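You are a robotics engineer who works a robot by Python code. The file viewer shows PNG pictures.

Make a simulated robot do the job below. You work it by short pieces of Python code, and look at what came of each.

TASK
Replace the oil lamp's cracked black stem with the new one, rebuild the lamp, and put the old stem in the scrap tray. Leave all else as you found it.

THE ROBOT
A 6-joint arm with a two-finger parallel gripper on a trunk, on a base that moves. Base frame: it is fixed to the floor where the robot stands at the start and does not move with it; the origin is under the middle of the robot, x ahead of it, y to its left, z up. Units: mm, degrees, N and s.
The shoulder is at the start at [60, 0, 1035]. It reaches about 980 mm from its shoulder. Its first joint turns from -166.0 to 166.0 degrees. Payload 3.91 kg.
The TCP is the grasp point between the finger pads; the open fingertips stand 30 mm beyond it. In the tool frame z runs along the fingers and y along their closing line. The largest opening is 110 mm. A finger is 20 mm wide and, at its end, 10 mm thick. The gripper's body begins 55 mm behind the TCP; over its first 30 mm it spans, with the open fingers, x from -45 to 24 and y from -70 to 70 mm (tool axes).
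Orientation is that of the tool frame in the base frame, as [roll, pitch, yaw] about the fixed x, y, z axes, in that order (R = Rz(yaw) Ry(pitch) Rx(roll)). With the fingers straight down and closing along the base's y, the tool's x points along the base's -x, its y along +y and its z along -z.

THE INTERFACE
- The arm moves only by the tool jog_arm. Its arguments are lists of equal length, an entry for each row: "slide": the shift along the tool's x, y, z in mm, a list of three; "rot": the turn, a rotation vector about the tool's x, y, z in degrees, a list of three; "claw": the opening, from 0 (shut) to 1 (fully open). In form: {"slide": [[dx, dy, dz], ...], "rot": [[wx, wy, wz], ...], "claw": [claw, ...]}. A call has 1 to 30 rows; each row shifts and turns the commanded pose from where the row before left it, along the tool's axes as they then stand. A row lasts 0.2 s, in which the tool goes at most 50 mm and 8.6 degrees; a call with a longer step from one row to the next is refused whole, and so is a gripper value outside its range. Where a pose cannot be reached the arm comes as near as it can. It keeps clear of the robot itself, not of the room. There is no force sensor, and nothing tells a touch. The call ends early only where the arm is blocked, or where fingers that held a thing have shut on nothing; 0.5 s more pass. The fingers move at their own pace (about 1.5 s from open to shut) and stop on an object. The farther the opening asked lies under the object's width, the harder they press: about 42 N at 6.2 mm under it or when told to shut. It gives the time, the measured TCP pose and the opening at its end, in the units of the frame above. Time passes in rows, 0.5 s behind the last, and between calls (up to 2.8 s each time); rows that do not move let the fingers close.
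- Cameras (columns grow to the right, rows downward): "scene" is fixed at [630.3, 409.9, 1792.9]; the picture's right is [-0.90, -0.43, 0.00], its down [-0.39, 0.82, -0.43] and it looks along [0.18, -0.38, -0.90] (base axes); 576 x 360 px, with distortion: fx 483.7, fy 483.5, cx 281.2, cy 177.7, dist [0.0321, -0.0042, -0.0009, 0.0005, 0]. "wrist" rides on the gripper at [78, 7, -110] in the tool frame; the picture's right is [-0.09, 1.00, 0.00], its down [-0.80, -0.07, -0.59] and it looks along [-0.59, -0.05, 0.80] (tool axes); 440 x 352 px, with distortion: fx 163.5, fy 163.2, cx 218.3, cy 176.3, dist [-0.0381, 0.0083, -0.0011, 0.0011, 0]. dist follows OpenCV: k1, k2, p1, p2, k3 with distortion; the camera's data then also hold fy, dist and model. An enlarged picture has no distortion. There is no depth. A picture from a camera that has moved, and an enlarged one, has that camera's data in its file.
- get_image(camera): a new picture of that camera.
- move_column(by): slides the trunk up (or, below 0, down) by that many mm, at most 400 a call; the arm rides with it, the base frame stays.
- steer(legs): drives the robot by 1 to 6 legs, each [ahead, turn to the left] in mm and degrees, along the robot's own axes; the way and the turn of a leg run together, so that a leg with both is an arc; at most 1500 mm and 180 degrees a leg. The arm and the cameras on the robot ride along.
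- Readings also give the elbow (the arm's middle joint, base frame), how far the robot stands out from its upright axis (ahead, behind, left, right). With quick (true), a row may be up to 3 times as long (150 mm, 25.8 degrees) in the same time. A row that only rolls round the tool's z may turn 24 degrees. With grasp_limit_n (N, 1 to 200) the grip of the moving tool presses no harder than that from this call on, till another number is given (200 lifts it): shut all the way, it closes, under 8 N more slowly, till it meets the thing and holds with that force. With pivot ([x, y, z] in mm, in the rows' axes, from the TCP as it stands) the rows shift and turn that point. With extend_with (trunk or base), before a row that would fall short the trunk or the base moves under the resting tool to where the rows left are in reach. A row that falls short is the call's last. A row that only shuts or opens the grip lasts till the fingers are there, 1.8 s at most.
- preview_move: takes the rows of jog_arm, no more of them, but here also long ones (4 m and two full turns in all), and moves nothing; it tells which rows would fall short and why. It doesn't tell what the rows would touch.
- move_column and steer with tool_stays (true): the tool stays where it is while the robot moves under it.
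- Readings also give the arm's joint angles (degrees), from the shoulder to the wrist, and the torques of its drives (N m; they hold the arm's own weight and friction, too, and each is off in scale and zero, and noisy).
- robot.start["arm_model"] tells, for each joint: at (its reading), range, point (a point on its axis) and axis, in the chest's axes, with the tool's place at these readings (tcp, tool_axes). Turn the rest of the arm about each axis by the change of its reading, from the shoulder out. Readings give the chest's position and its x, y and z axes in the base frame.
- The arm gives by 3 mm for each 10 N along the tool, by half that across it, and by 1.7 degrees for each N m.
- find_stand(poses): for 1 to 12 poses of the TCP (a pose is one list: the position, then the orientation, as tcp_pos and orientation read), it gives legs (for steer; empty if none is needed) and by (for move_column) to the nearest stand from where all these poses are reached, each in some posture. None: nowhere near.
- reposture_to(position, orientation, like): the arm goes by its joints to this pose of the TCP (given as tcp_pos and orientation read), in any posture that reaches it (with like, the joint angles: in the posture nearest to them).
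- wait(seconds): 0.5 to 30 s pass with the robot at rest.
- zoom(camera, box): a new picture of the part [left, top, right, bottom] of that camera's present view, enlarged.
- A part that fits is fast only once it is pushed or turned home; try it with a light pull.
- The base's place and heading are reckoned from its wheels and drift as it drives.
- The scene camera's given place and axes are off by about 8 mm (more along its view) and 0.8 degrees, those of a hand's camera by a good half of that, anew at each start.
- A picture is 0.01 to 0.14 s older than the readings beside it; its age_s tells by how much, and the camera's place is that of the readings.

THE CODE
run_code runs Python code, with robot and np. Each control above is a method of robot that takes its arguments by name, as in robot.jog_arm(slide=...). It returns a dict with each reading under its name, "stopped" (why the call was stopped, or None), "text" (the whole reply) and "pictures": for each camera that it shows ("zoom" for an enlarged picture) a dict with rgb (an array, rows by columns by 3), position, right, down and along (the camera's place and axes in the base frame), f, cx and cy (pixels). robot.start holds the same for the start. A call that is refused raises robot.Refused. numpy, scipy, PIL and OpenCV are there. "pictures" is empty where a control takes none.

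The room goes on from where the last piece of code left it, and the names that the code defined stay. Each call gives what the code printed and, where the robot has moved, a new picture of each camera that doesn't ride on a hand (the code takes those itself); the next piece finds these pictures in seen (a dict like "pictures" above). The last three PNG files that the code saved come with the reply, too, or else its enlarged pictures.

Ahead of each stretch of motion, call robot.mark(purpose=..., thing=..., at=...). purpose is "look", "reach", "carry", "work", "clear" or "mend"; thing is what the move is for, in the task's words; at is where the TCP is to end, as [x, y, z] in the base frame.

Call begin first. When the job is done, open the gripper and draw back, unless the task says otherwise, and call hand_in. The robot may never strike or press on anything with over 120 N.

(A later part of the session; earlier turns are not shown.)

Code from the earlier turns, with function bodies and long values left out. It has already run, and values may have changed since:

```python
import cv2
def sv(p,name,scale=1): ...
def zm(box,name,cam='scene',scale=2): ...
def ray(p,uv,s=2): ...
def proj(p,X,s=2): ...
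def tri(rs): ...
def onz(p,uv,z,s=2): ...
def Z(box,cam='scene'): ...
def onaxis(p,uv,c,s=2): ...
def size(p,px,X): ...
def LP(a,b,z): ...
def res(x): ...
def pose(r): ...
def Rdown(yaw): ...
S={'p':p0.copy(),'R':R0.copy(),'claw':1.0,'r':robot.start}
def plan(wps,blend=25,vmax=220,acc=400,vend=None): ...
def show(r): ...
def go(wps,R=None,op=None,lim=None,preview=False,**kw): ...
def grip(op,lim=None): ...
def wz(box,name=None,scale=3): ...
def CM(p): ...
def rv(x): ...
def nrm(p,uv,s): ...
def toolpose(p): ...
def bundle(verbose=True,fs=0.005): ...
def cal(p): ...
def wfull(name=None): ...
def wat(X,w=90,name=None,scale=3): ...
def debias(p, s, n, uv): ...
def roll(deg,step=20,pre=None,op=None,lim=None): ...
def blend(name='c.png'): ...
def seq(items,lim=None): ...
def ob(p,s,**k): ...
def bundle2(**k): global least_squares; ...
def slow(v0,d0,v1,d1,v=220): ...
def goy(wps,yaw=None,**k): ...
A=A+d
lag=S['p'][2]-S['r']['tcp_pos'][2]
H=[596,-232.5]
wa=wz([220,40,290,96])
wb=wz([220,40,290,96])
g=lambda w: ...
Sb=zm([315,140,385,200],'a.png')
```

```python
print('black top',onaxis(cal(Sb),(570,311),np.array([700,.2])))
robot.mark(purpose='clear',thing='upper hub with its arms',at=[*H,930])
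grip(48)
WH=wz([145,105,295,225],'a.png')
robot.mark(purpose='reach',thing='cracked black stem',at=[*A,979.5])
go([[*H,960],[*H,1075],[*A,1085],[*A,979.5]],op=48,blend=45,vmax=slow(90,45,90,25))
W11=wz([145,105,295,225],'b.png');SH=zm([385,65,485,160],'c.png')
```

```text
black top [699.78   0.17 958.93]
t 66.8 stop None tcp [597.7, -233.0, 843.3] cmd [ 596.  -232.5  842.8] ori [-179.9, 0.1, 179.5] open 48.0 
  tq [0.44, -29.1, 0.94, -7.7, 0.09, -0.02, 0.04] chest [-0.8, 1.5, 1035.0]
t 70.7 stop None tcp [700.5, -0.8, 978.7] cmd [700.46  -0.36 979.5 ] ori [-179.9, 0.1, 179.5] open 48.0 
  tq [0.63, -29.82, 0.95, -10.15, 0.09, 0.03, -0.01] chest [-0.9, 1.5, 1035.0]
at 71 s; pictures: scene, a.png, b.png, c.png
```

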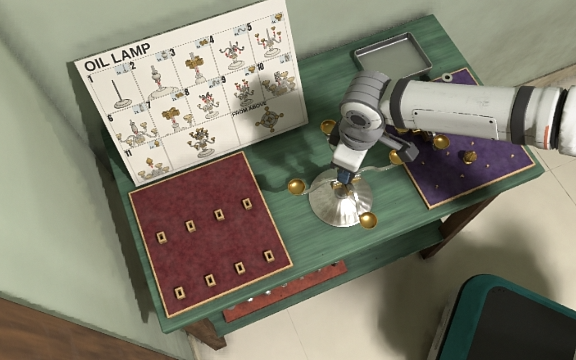

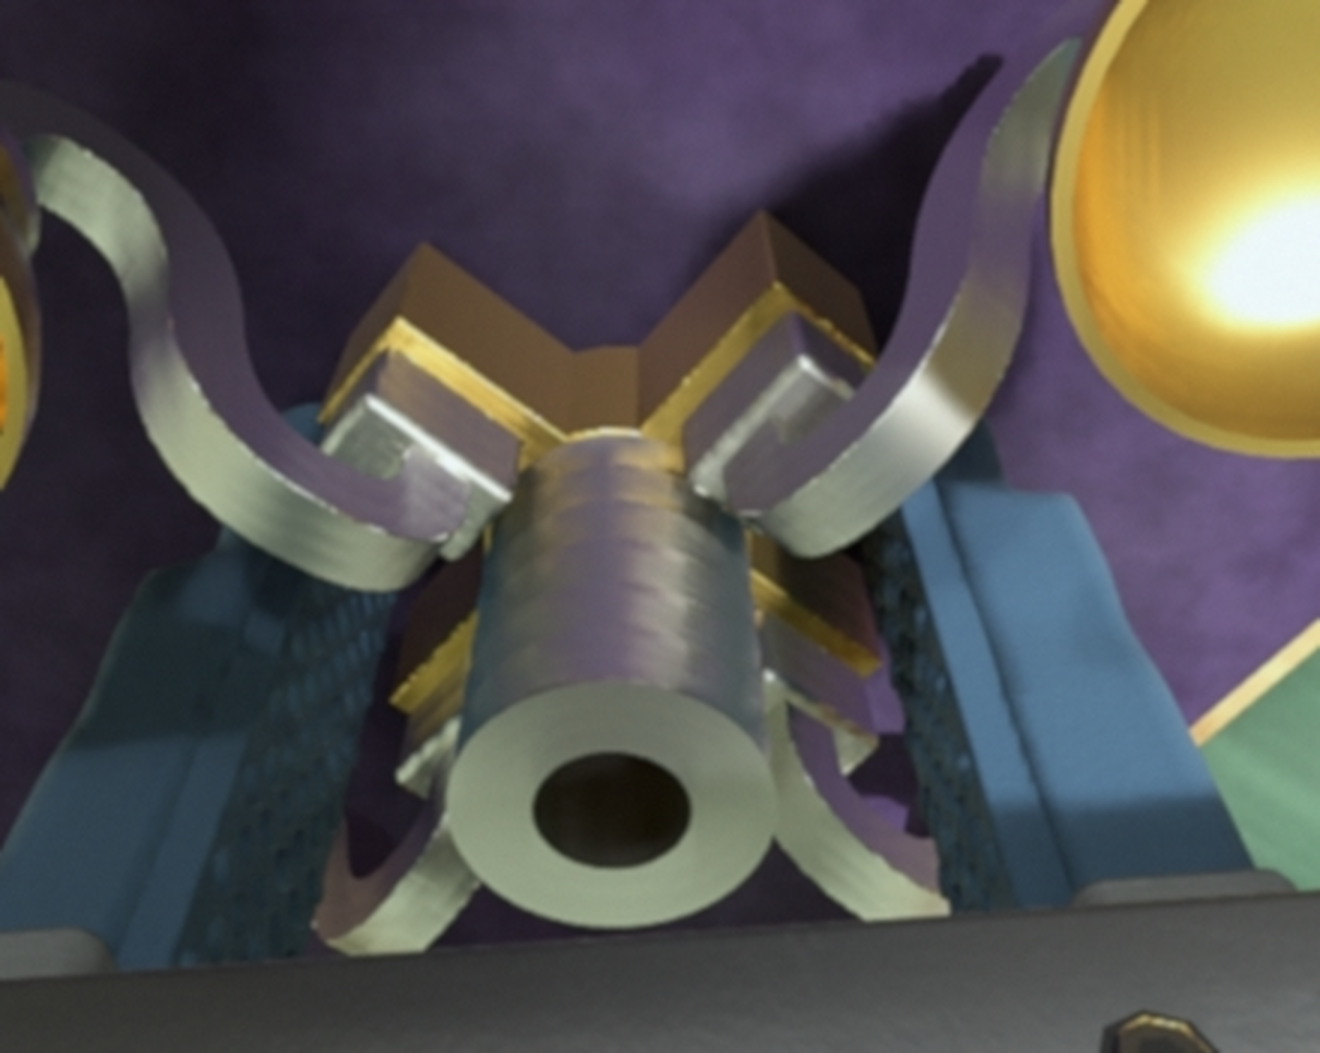

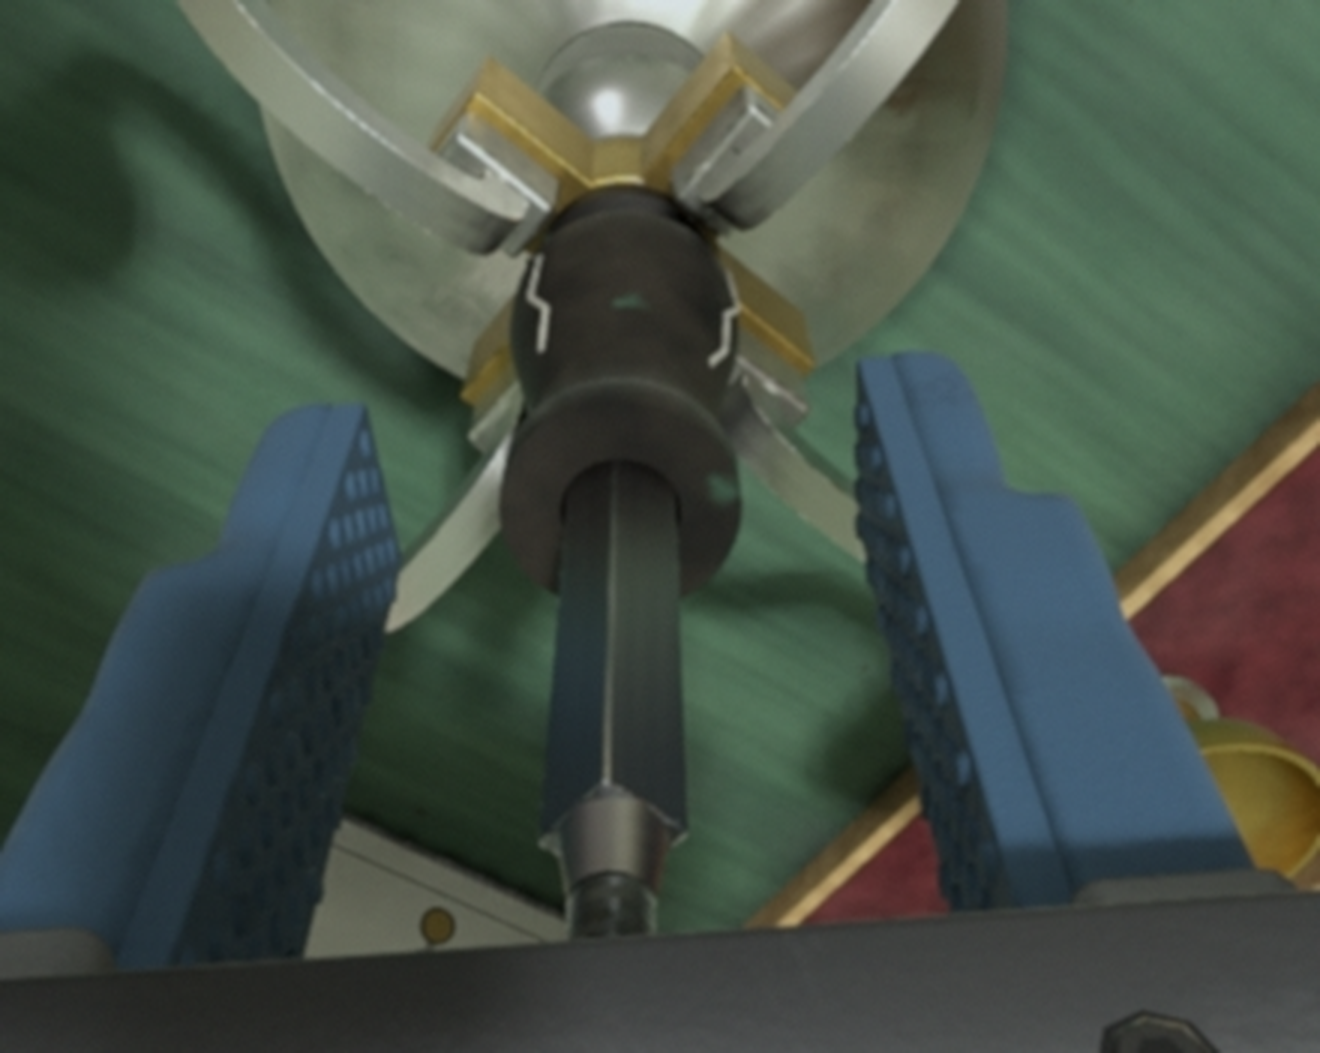

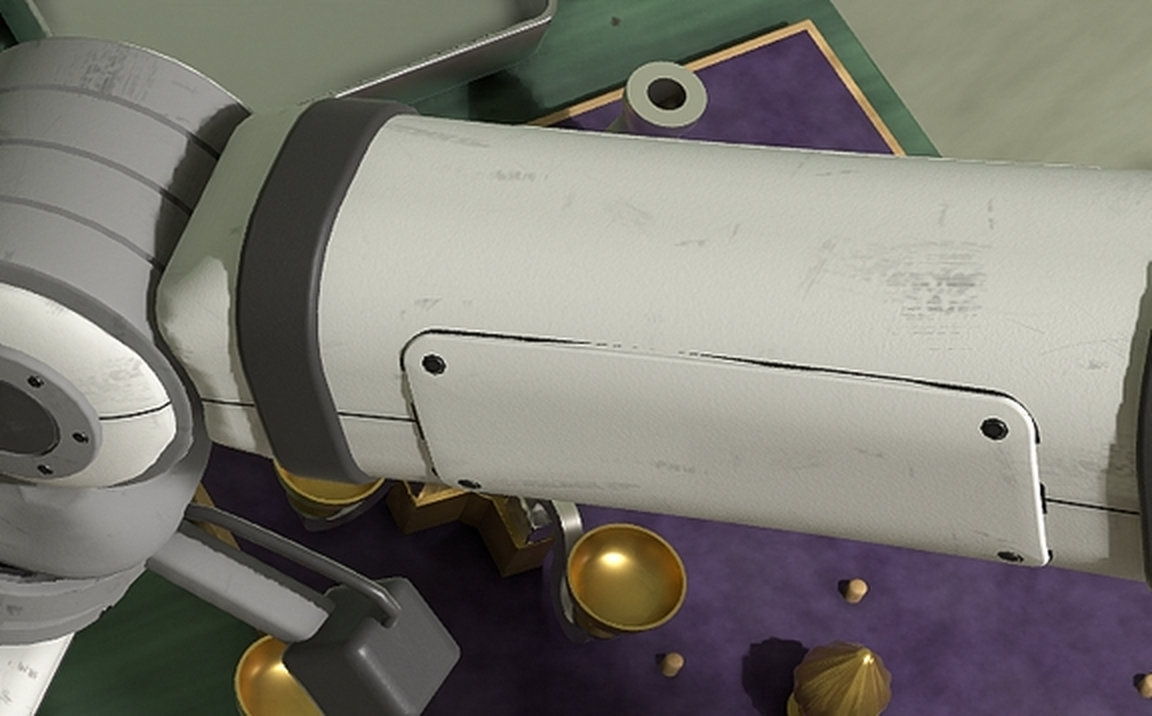

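```python
def intool(p,uv,z,s=3):
    q=cal(p);pt,Rt=q['tool'];o,d=ray(q,uv,s);o=Rt.T@(o-pt);d=Rt.T@d;return o+d*(z-o[2])/d[2]
def tproj(p,X,s=3):
    q=cal(p);pt,Rt=q['tool'];return proj(q,pt+np.asarray(X,float)@Rt.T,s)
print(intool(W11,(621,508),20),intool(W11,(614,840),979.2-1004))
grip(0,20)
W12=wz([145,75,295,195],'a.png')
robot.mark(purpose='carry',thing='cracked black stem',at=[*A,1125])
A=np.array([700.3,-0.1])
go([[*A,1000]],vmax=40)
lag=S['p'][2]-S['r']['tcp_pos'][2];print('lag',lag)
if lag<3:
    go([[*A,1125]],vmax=80)
W13=wz([145,75,295,195],'b.png');S13=zm([320,125,390,169],'c.png')
```

```text
[ 0.92  0.37 20.  ] [ -0.52   0.17 -24.8 ]
t 73.5 stop None tcp [701.0, -0.6, 978.5] cmd [700.46  -0.36 979.5 ] ori [-179.9, 0.0, 179.5] open 23.3 
  tq [0.32, -29.58, 0.96, -10.59, 0.23, 0.15, -0.04] chest [-0.7, 1.5, 1035.0]
t 74.6 stop None tcp [701.5, 1.1, 999.5] cmd [ 700.3   -0.1 1000. ] ori [-179.9, 0.0, 179.5] open 23.3 
  tq [0.27, -29.78, 0.97, -11.02, 0.1, 0.13, 0.11] chest [-0.7, 1.5, 1035.0]
lag 0.5
t 76.8 stop None tcp [701.7, 0.5, 1126.5] cmd [ 700.3   -0.1 1125. ] ori [-179.8, 0.0, 179.5] open 23.3 
  tq [0.55, -28.86, 0.87, -11.26, 0.08, 0.09, 0.07] chest [-0.8, 1.5, 1035.0]
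at 77 s; pictures: scene, a.png, b.png, c.png
```

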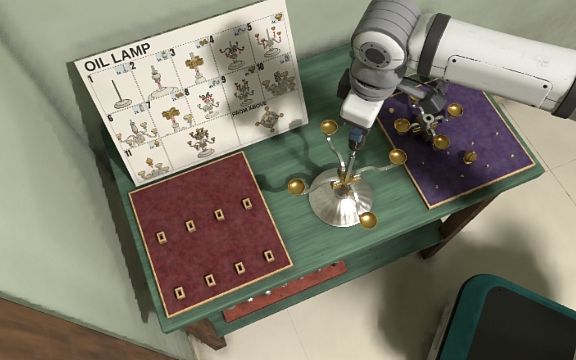

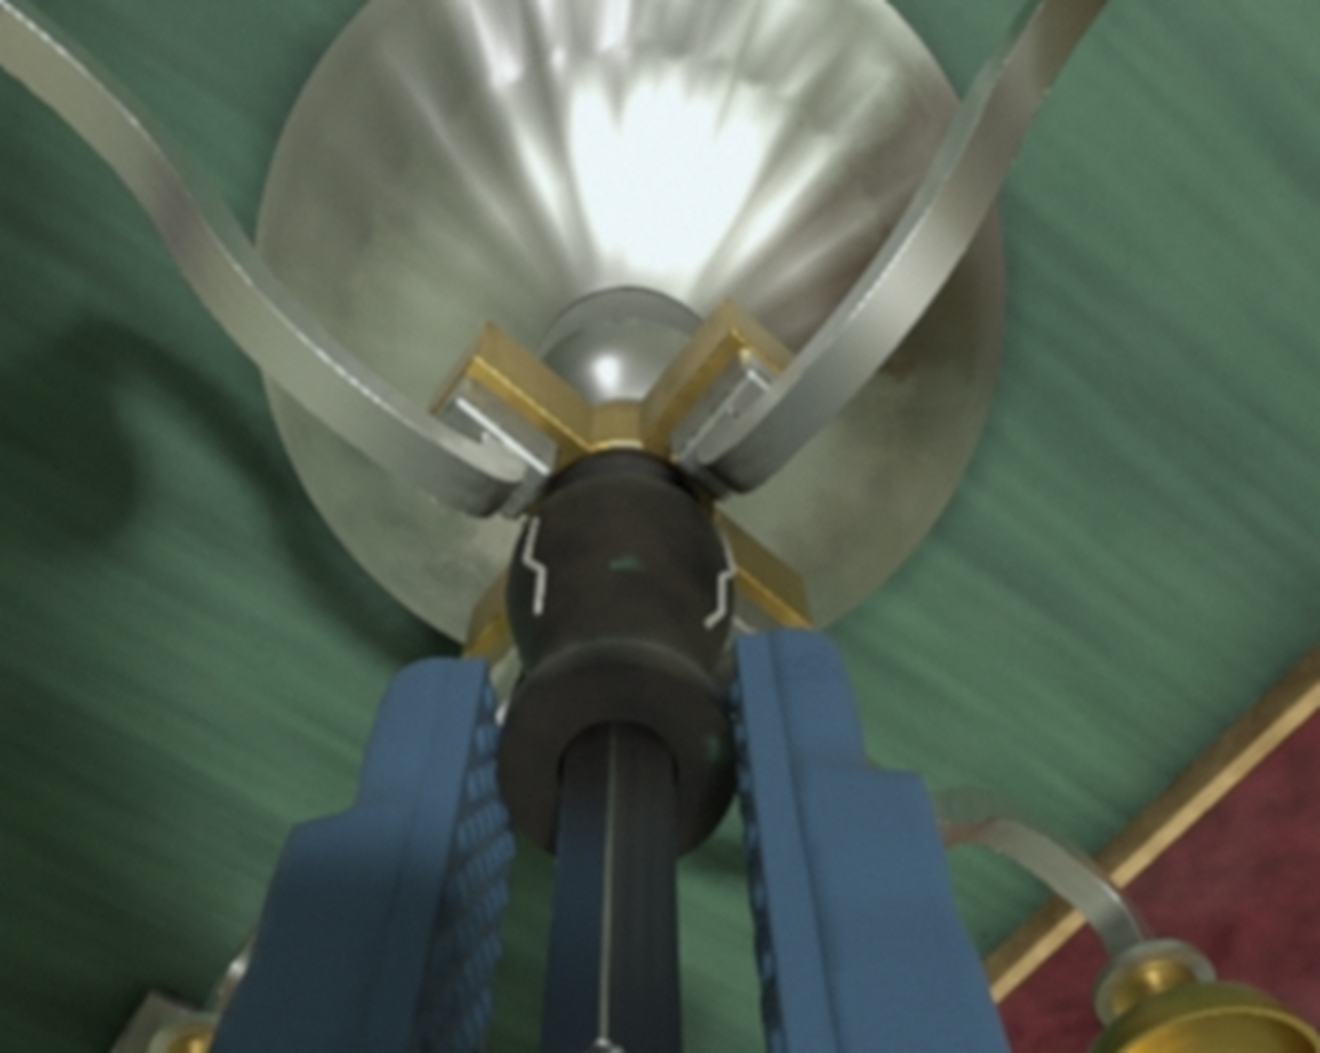

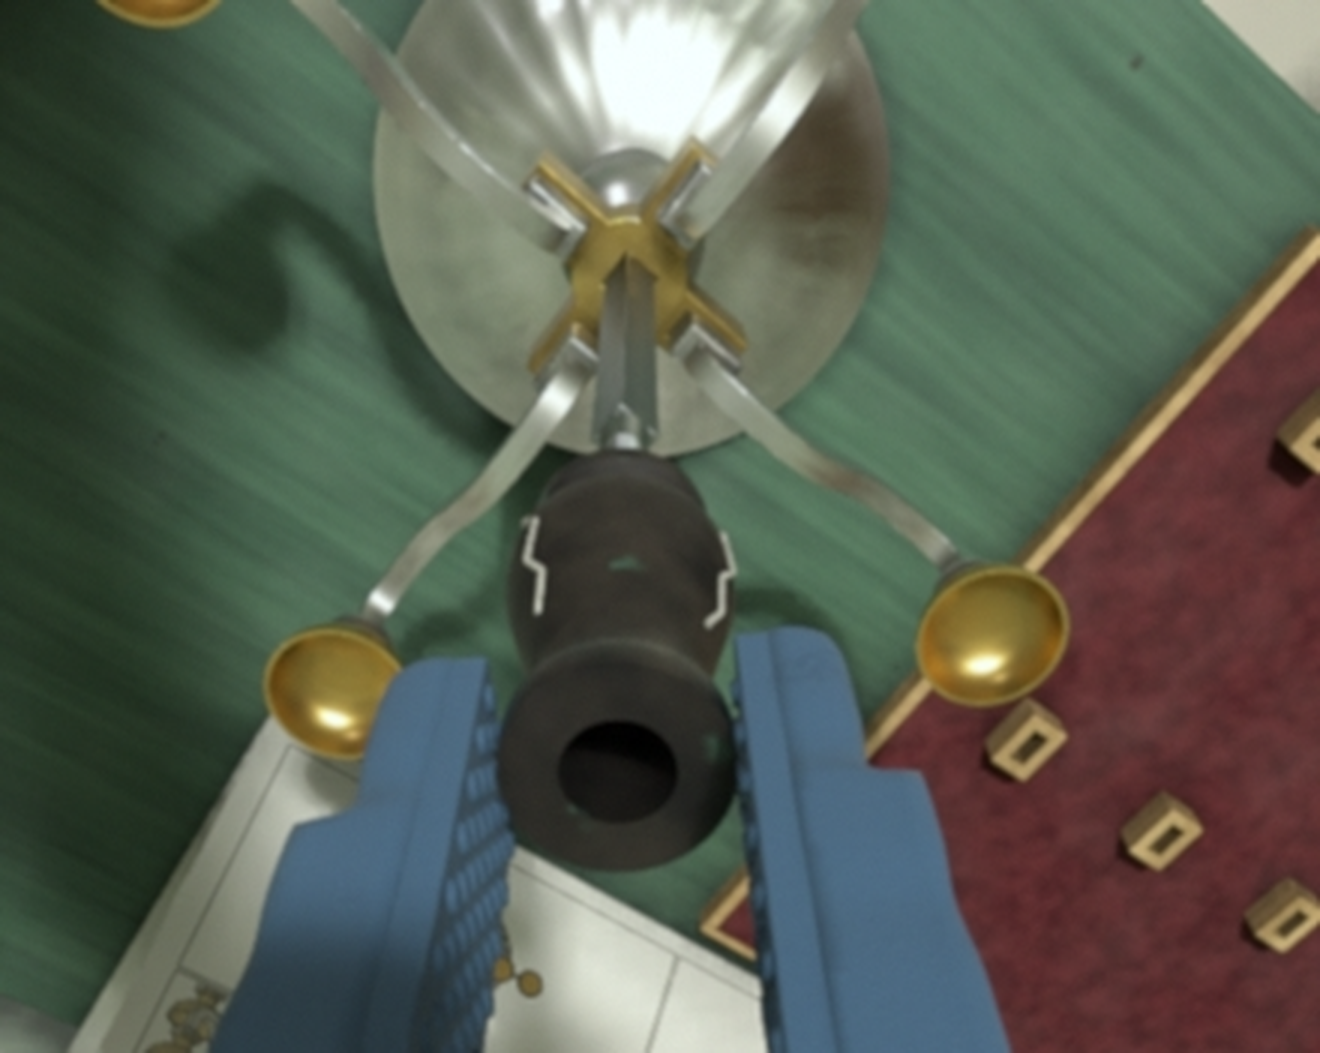

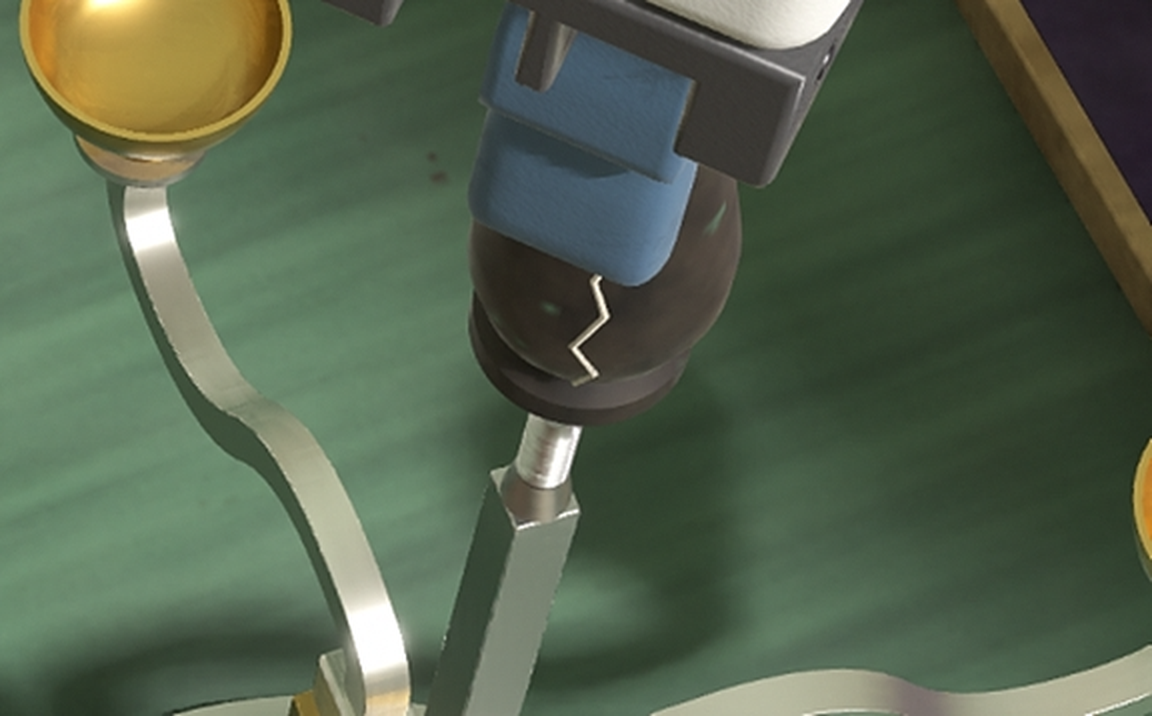

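```python
O=[551,-393]
robot.mark(purpose='carry',thing='cracked black stem',at=[*O,893.5])
go([[660,-100,1128],[*O,1050],[*O,897.5]],blend=60,vmax=slow(100,5,45,12))
W14=wz([180,100,380,260],'a.png')
go([[*O,892.7]],vmax=12)
W15=wz([145,75,295,195],'b.png')
```

```text
t 80.6 stop None tcp [552.6, -393.2, 896.2] cmd [ 551.  -393.   897.5] ori [-179.9, 0.0, 179.5] open 23.3 
  tq [0.77, -31.05, 0.91, -9.79, 0.05, 0.1, -0.01] chest [-0.7, 1.4, 1035.0]
t 81.4 stop None tcp [552.5, -392.1, 893.3] cmd [ 551.  -393.   892.7] ori [-179.9, 0.0, 179.5] open 23.3 
  tq [0.59, -30.74, 0.93, -9.8, 0.15, 0.07, -0.01] chest [-0.8, 1.4, 1035.0]
at 81 s; pictures: scene, a.png, b.png
```

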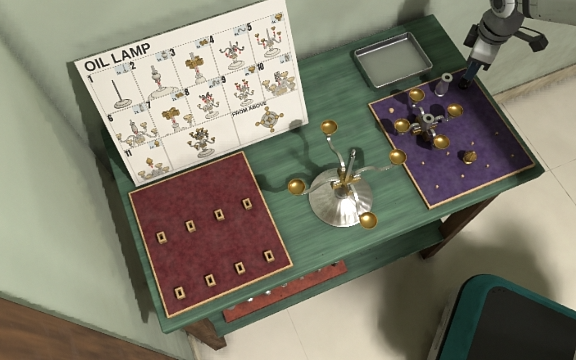

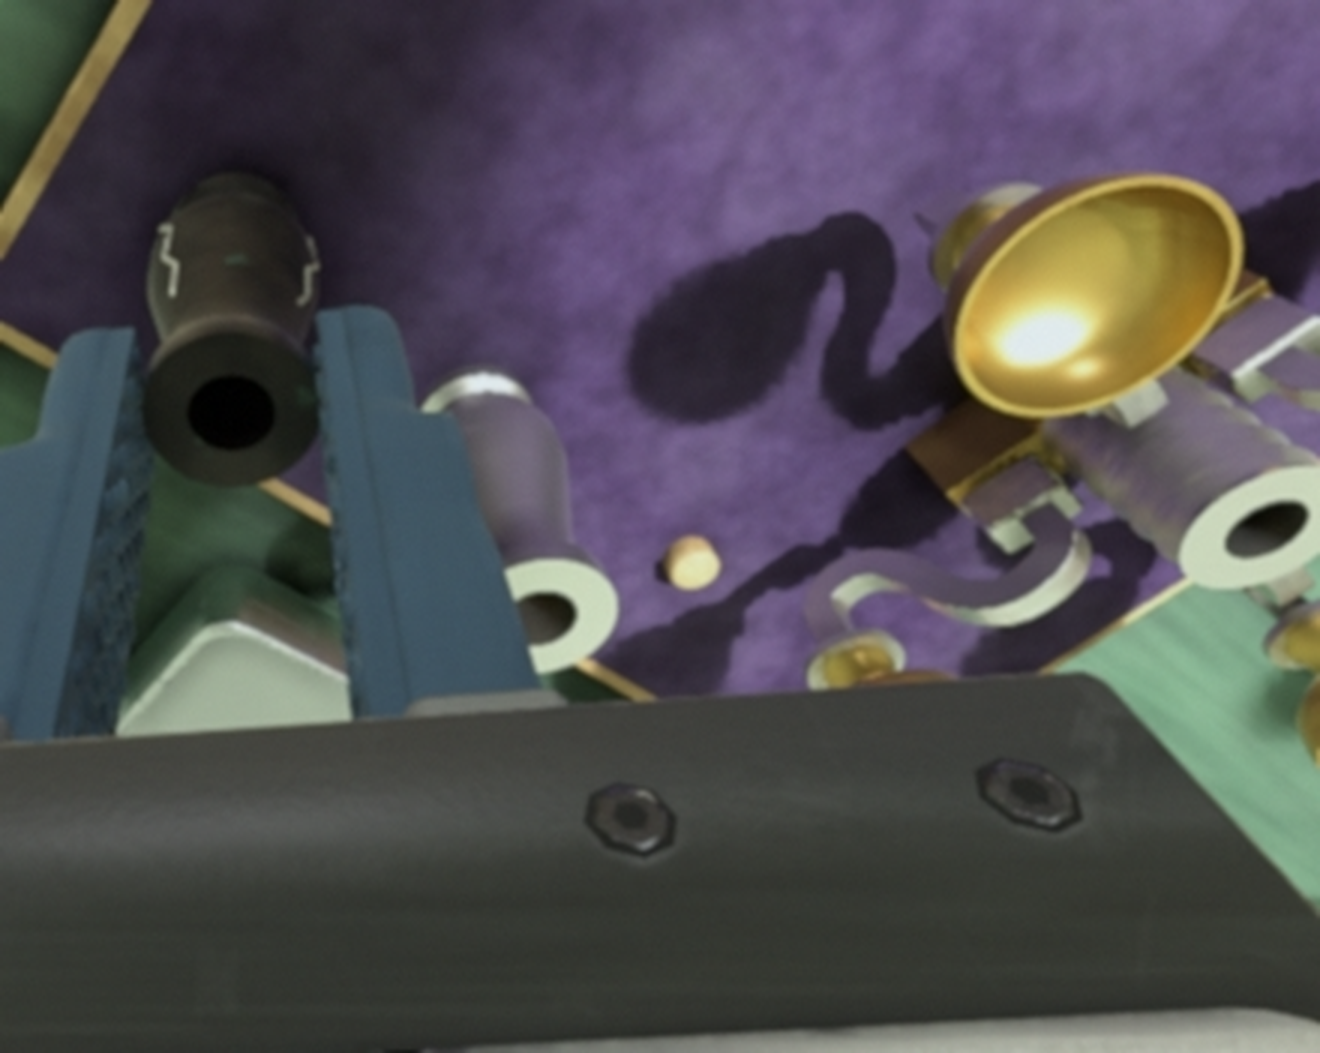

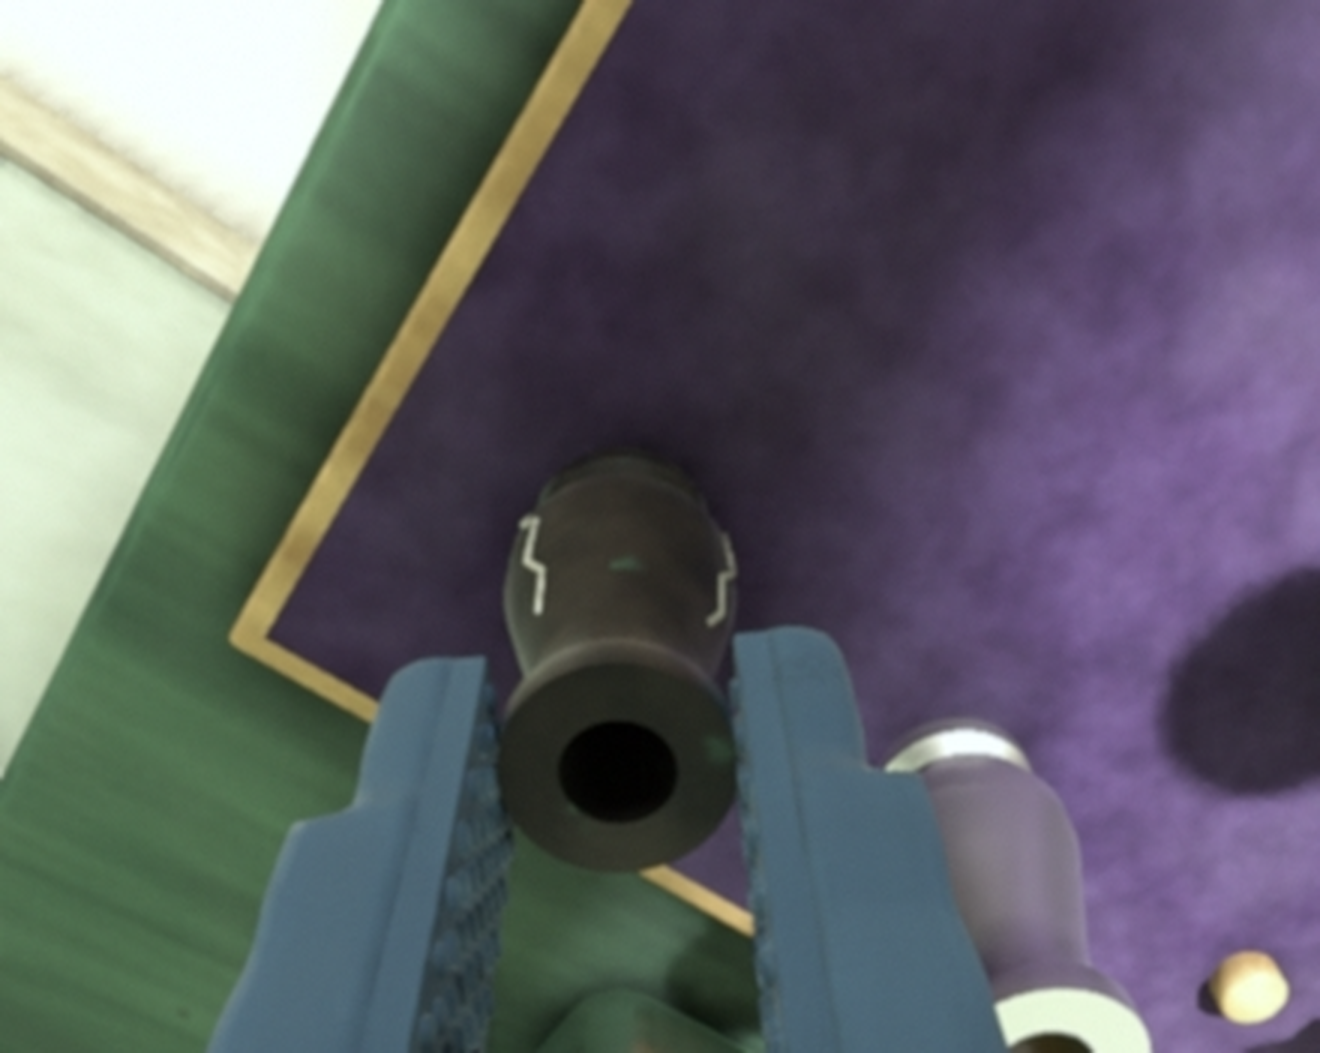

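```python
go([[*O,891.2]],vmax=12)
W16=wz([160,120,300,232],'a.png');zm([420,55,490,105],'b.png');
```

```text
t 81.7 stop None tcp [552.5, -392.1, 893.2] cmd [ 551.  -393.   891.2] ori [-179.9, 0.0, 179.5] open 23.3 
  tq [0.47, -28.12, 0.99, -8.97, 0.24, 0.01, -0.02] chest [-0.9, 1.5, 1035.1]
at 82 s; pictures: scene, a.png, b.png
```

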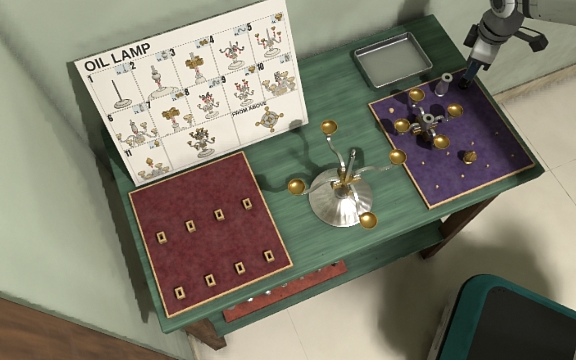

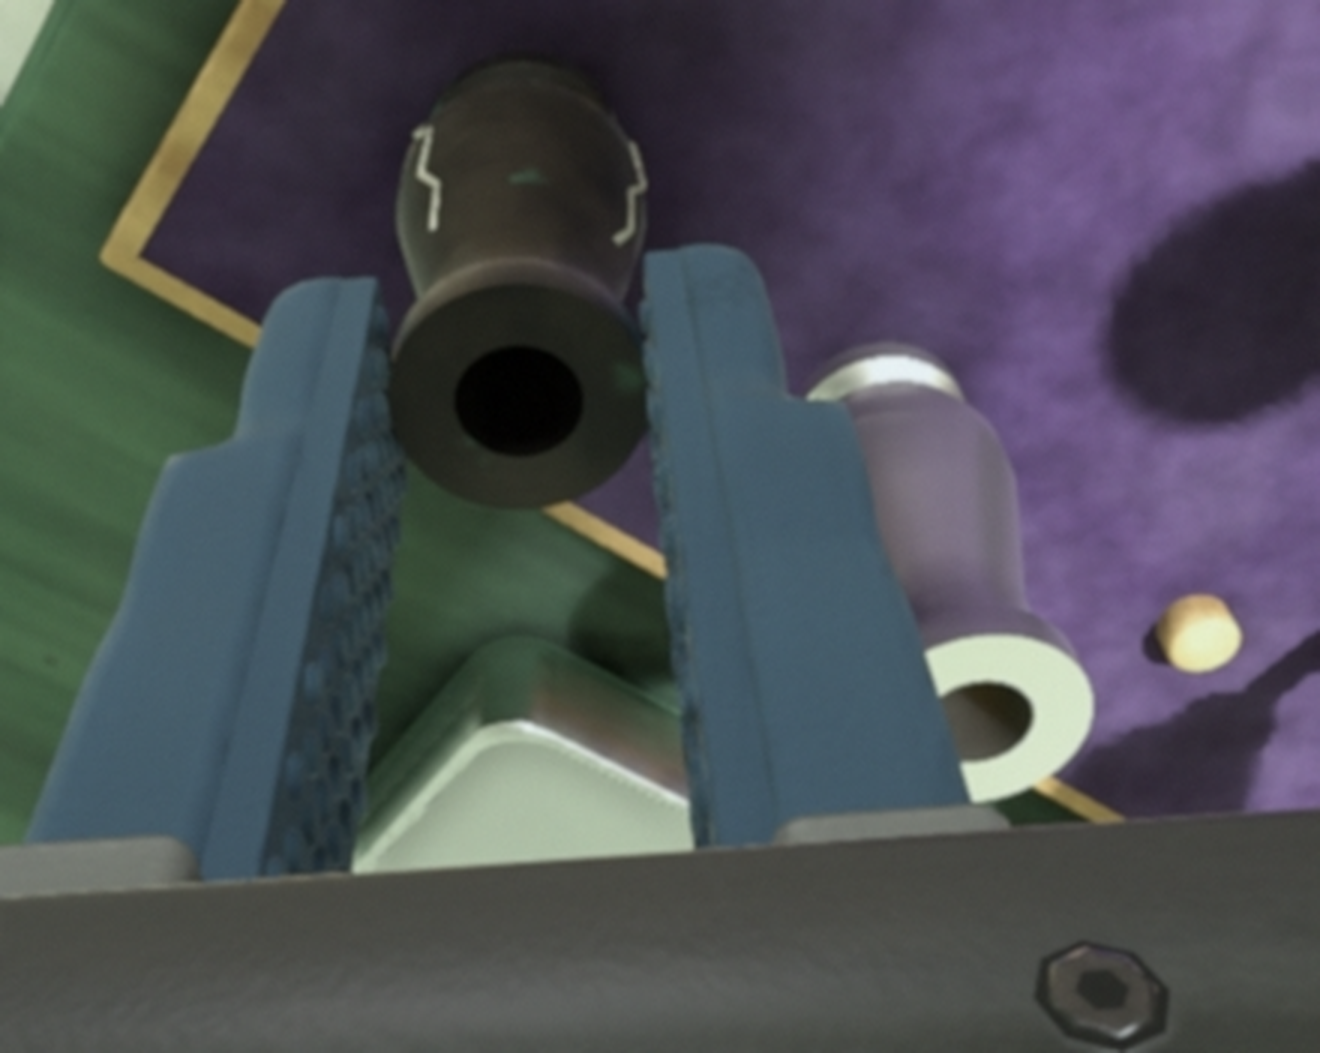

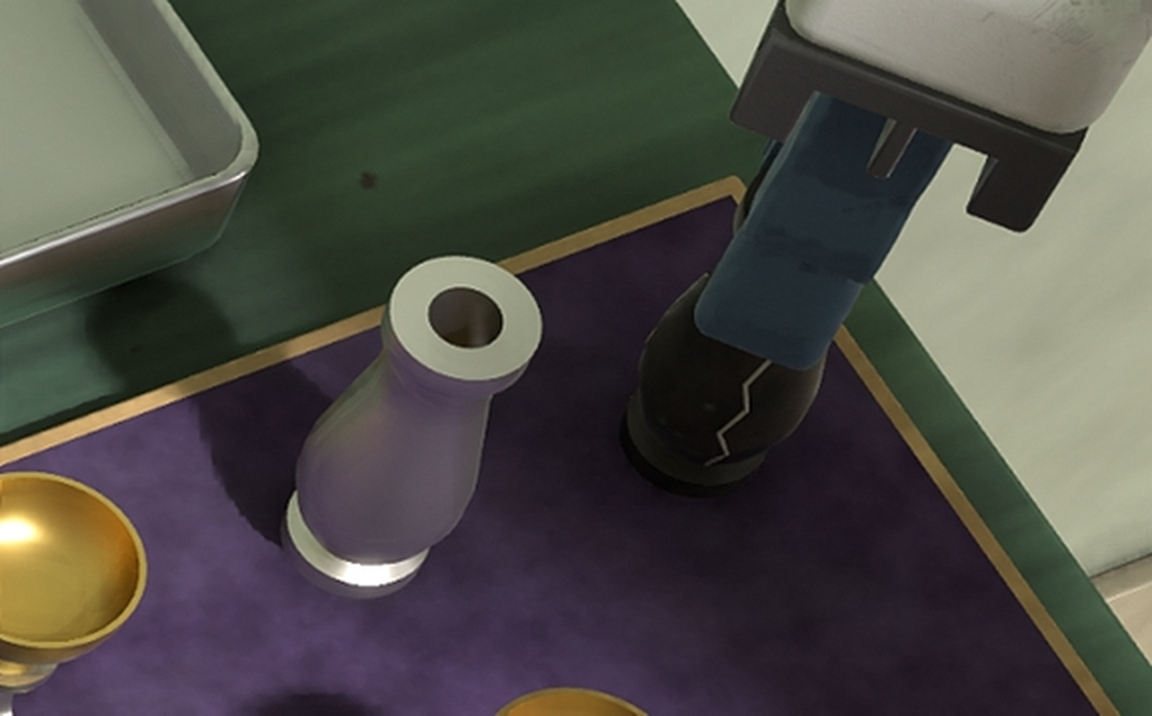

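```python
a=intool(W16,(519,400.5),19.7);b=intool(W16,(980,721),19.7);print(a,b)
d=S['R']@(b-a);N=np.array(O)+d[:2];print(d,N)
robot.mark(purpose='clear',thing='cracked black stem',at=[*O,925])
grip(42)
robot.mark(purpose='reach',thing='new stem',at=[*N,892.7])
go([[*O,932],[*N,932],[*N,892.7]],blend=20,vmax=110)
W17=wz([145,75,295,195],'a.png');zm([420,55,490,105],'b.png');
```

```text
[ 1.29  0.06 19.7 ] [-43.07  44.88  19.7 ]
[44.9  44.28 -0.  ] [ 595.9  -348.72]
t 82.5 stop None tcp [551.8, -392.1, 891.4] cmd [ 551.  -393.   891.2] ori [-179.9, 0.0, 179.5] open 42.5 
  tq [0.45, -30.62, 1.02, -9.23, -0.02, 0.02, 0.05] chest [-0.8, 1.4, 1035.0]
t 84.6 stop None tcp [596.8, -346.9, 894.1] cmd [ 595.9  -348.72  892.7 ] ori [-179.9, 0.0, 179.5] open 42.5 
  tq [0.6, -31.2, 0.94, -9.11, 0.12, 0.0, -0.01] chest [-0.9, 1.5, 1035.0]
at 85 s; pictures: scene, a.png, b.png
```

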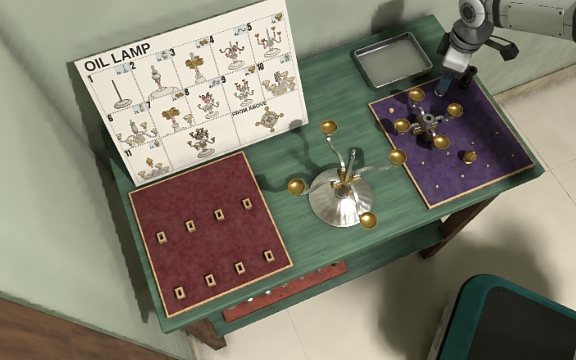

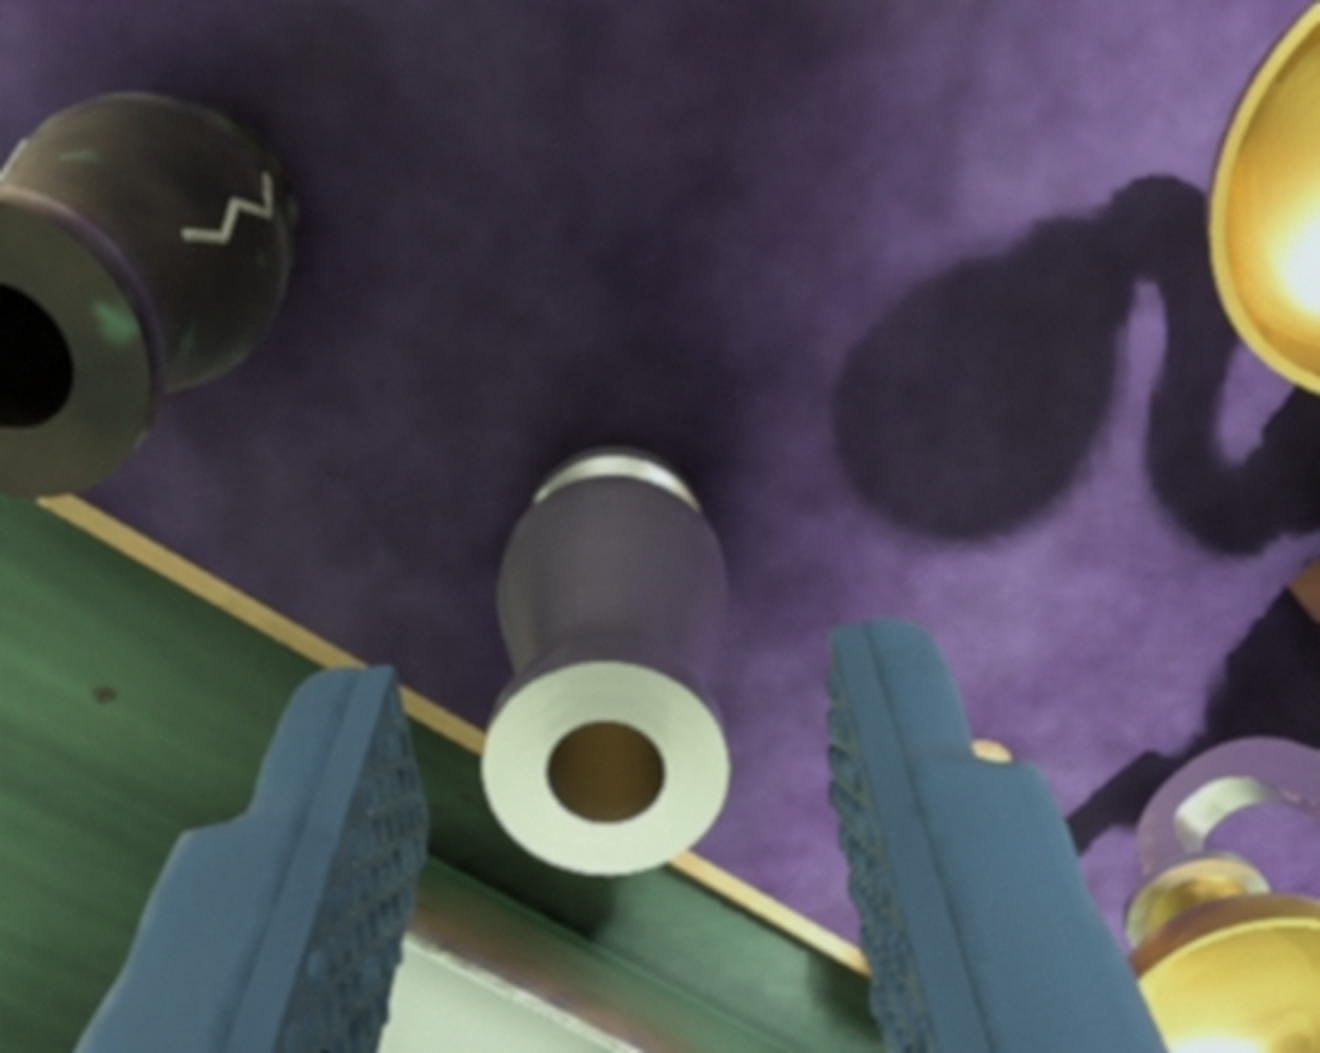

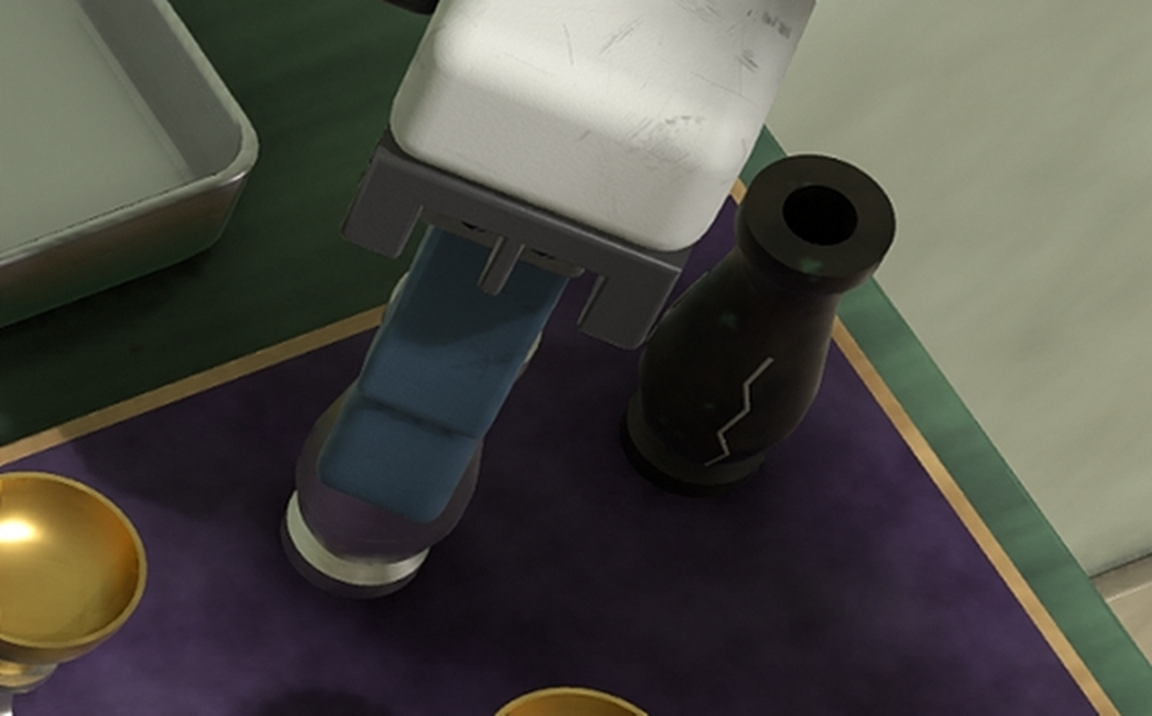

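```python
def nudge_grip(d,op,lim):
    r=robot.jog_arm(slide=[(S['R'].T@np.array(d,float)).tolist(),[0,0,0]],rot=[[0,0,0]]*2,claw=[S['claw'],op/110],grasp_limit_n=lim)
    S.update(p=S['p']+d,claw=op/110,r=r);show(r)
nudge_grip([0,-1.15,0],0,20);N=S['p'][:2].copy()
W18=wz([145,75,295,195],'a.png')
assert 21<S['r']['opening']<26
robot.mark(purpose='carry',thing='new stem',at=[*A,1111])
go([[*N,1050],[660,-110,1135],[*A,1135],[*A,1111]],blend=50,vmax=slow(40,12,60,15))
W19=wz([145,75,295,195],'b.png');S19=zm([320,125,390,169],'c.png')
```

```text
t 86.4 stop None tcp [596.9, -348.1, 892.6] cmd [ 595.9  -349.87  892.7 ] ori [180.0, -0.2, 179.4] open 23.5 
  tq [0.1, -29.94, 1.0, -9.61, -0.06, 0.04, 0.09] chest [-0.9, 1.5, 1035.0]
t 90.3 stop None tcp [700.8, 0.8, 1111.0] cmd [ 700.3   -0.1 1111. ] ori [180.0, -0.1, 179.4] open 23.5 
  tq [0.73, -29.93, 0.89, -11.3, 0.09, 0.07, 0.01] chest [-0.8, 1.5, 1035.0]
at 90 s; pictures: scene, a.png, b.png, c.png
```

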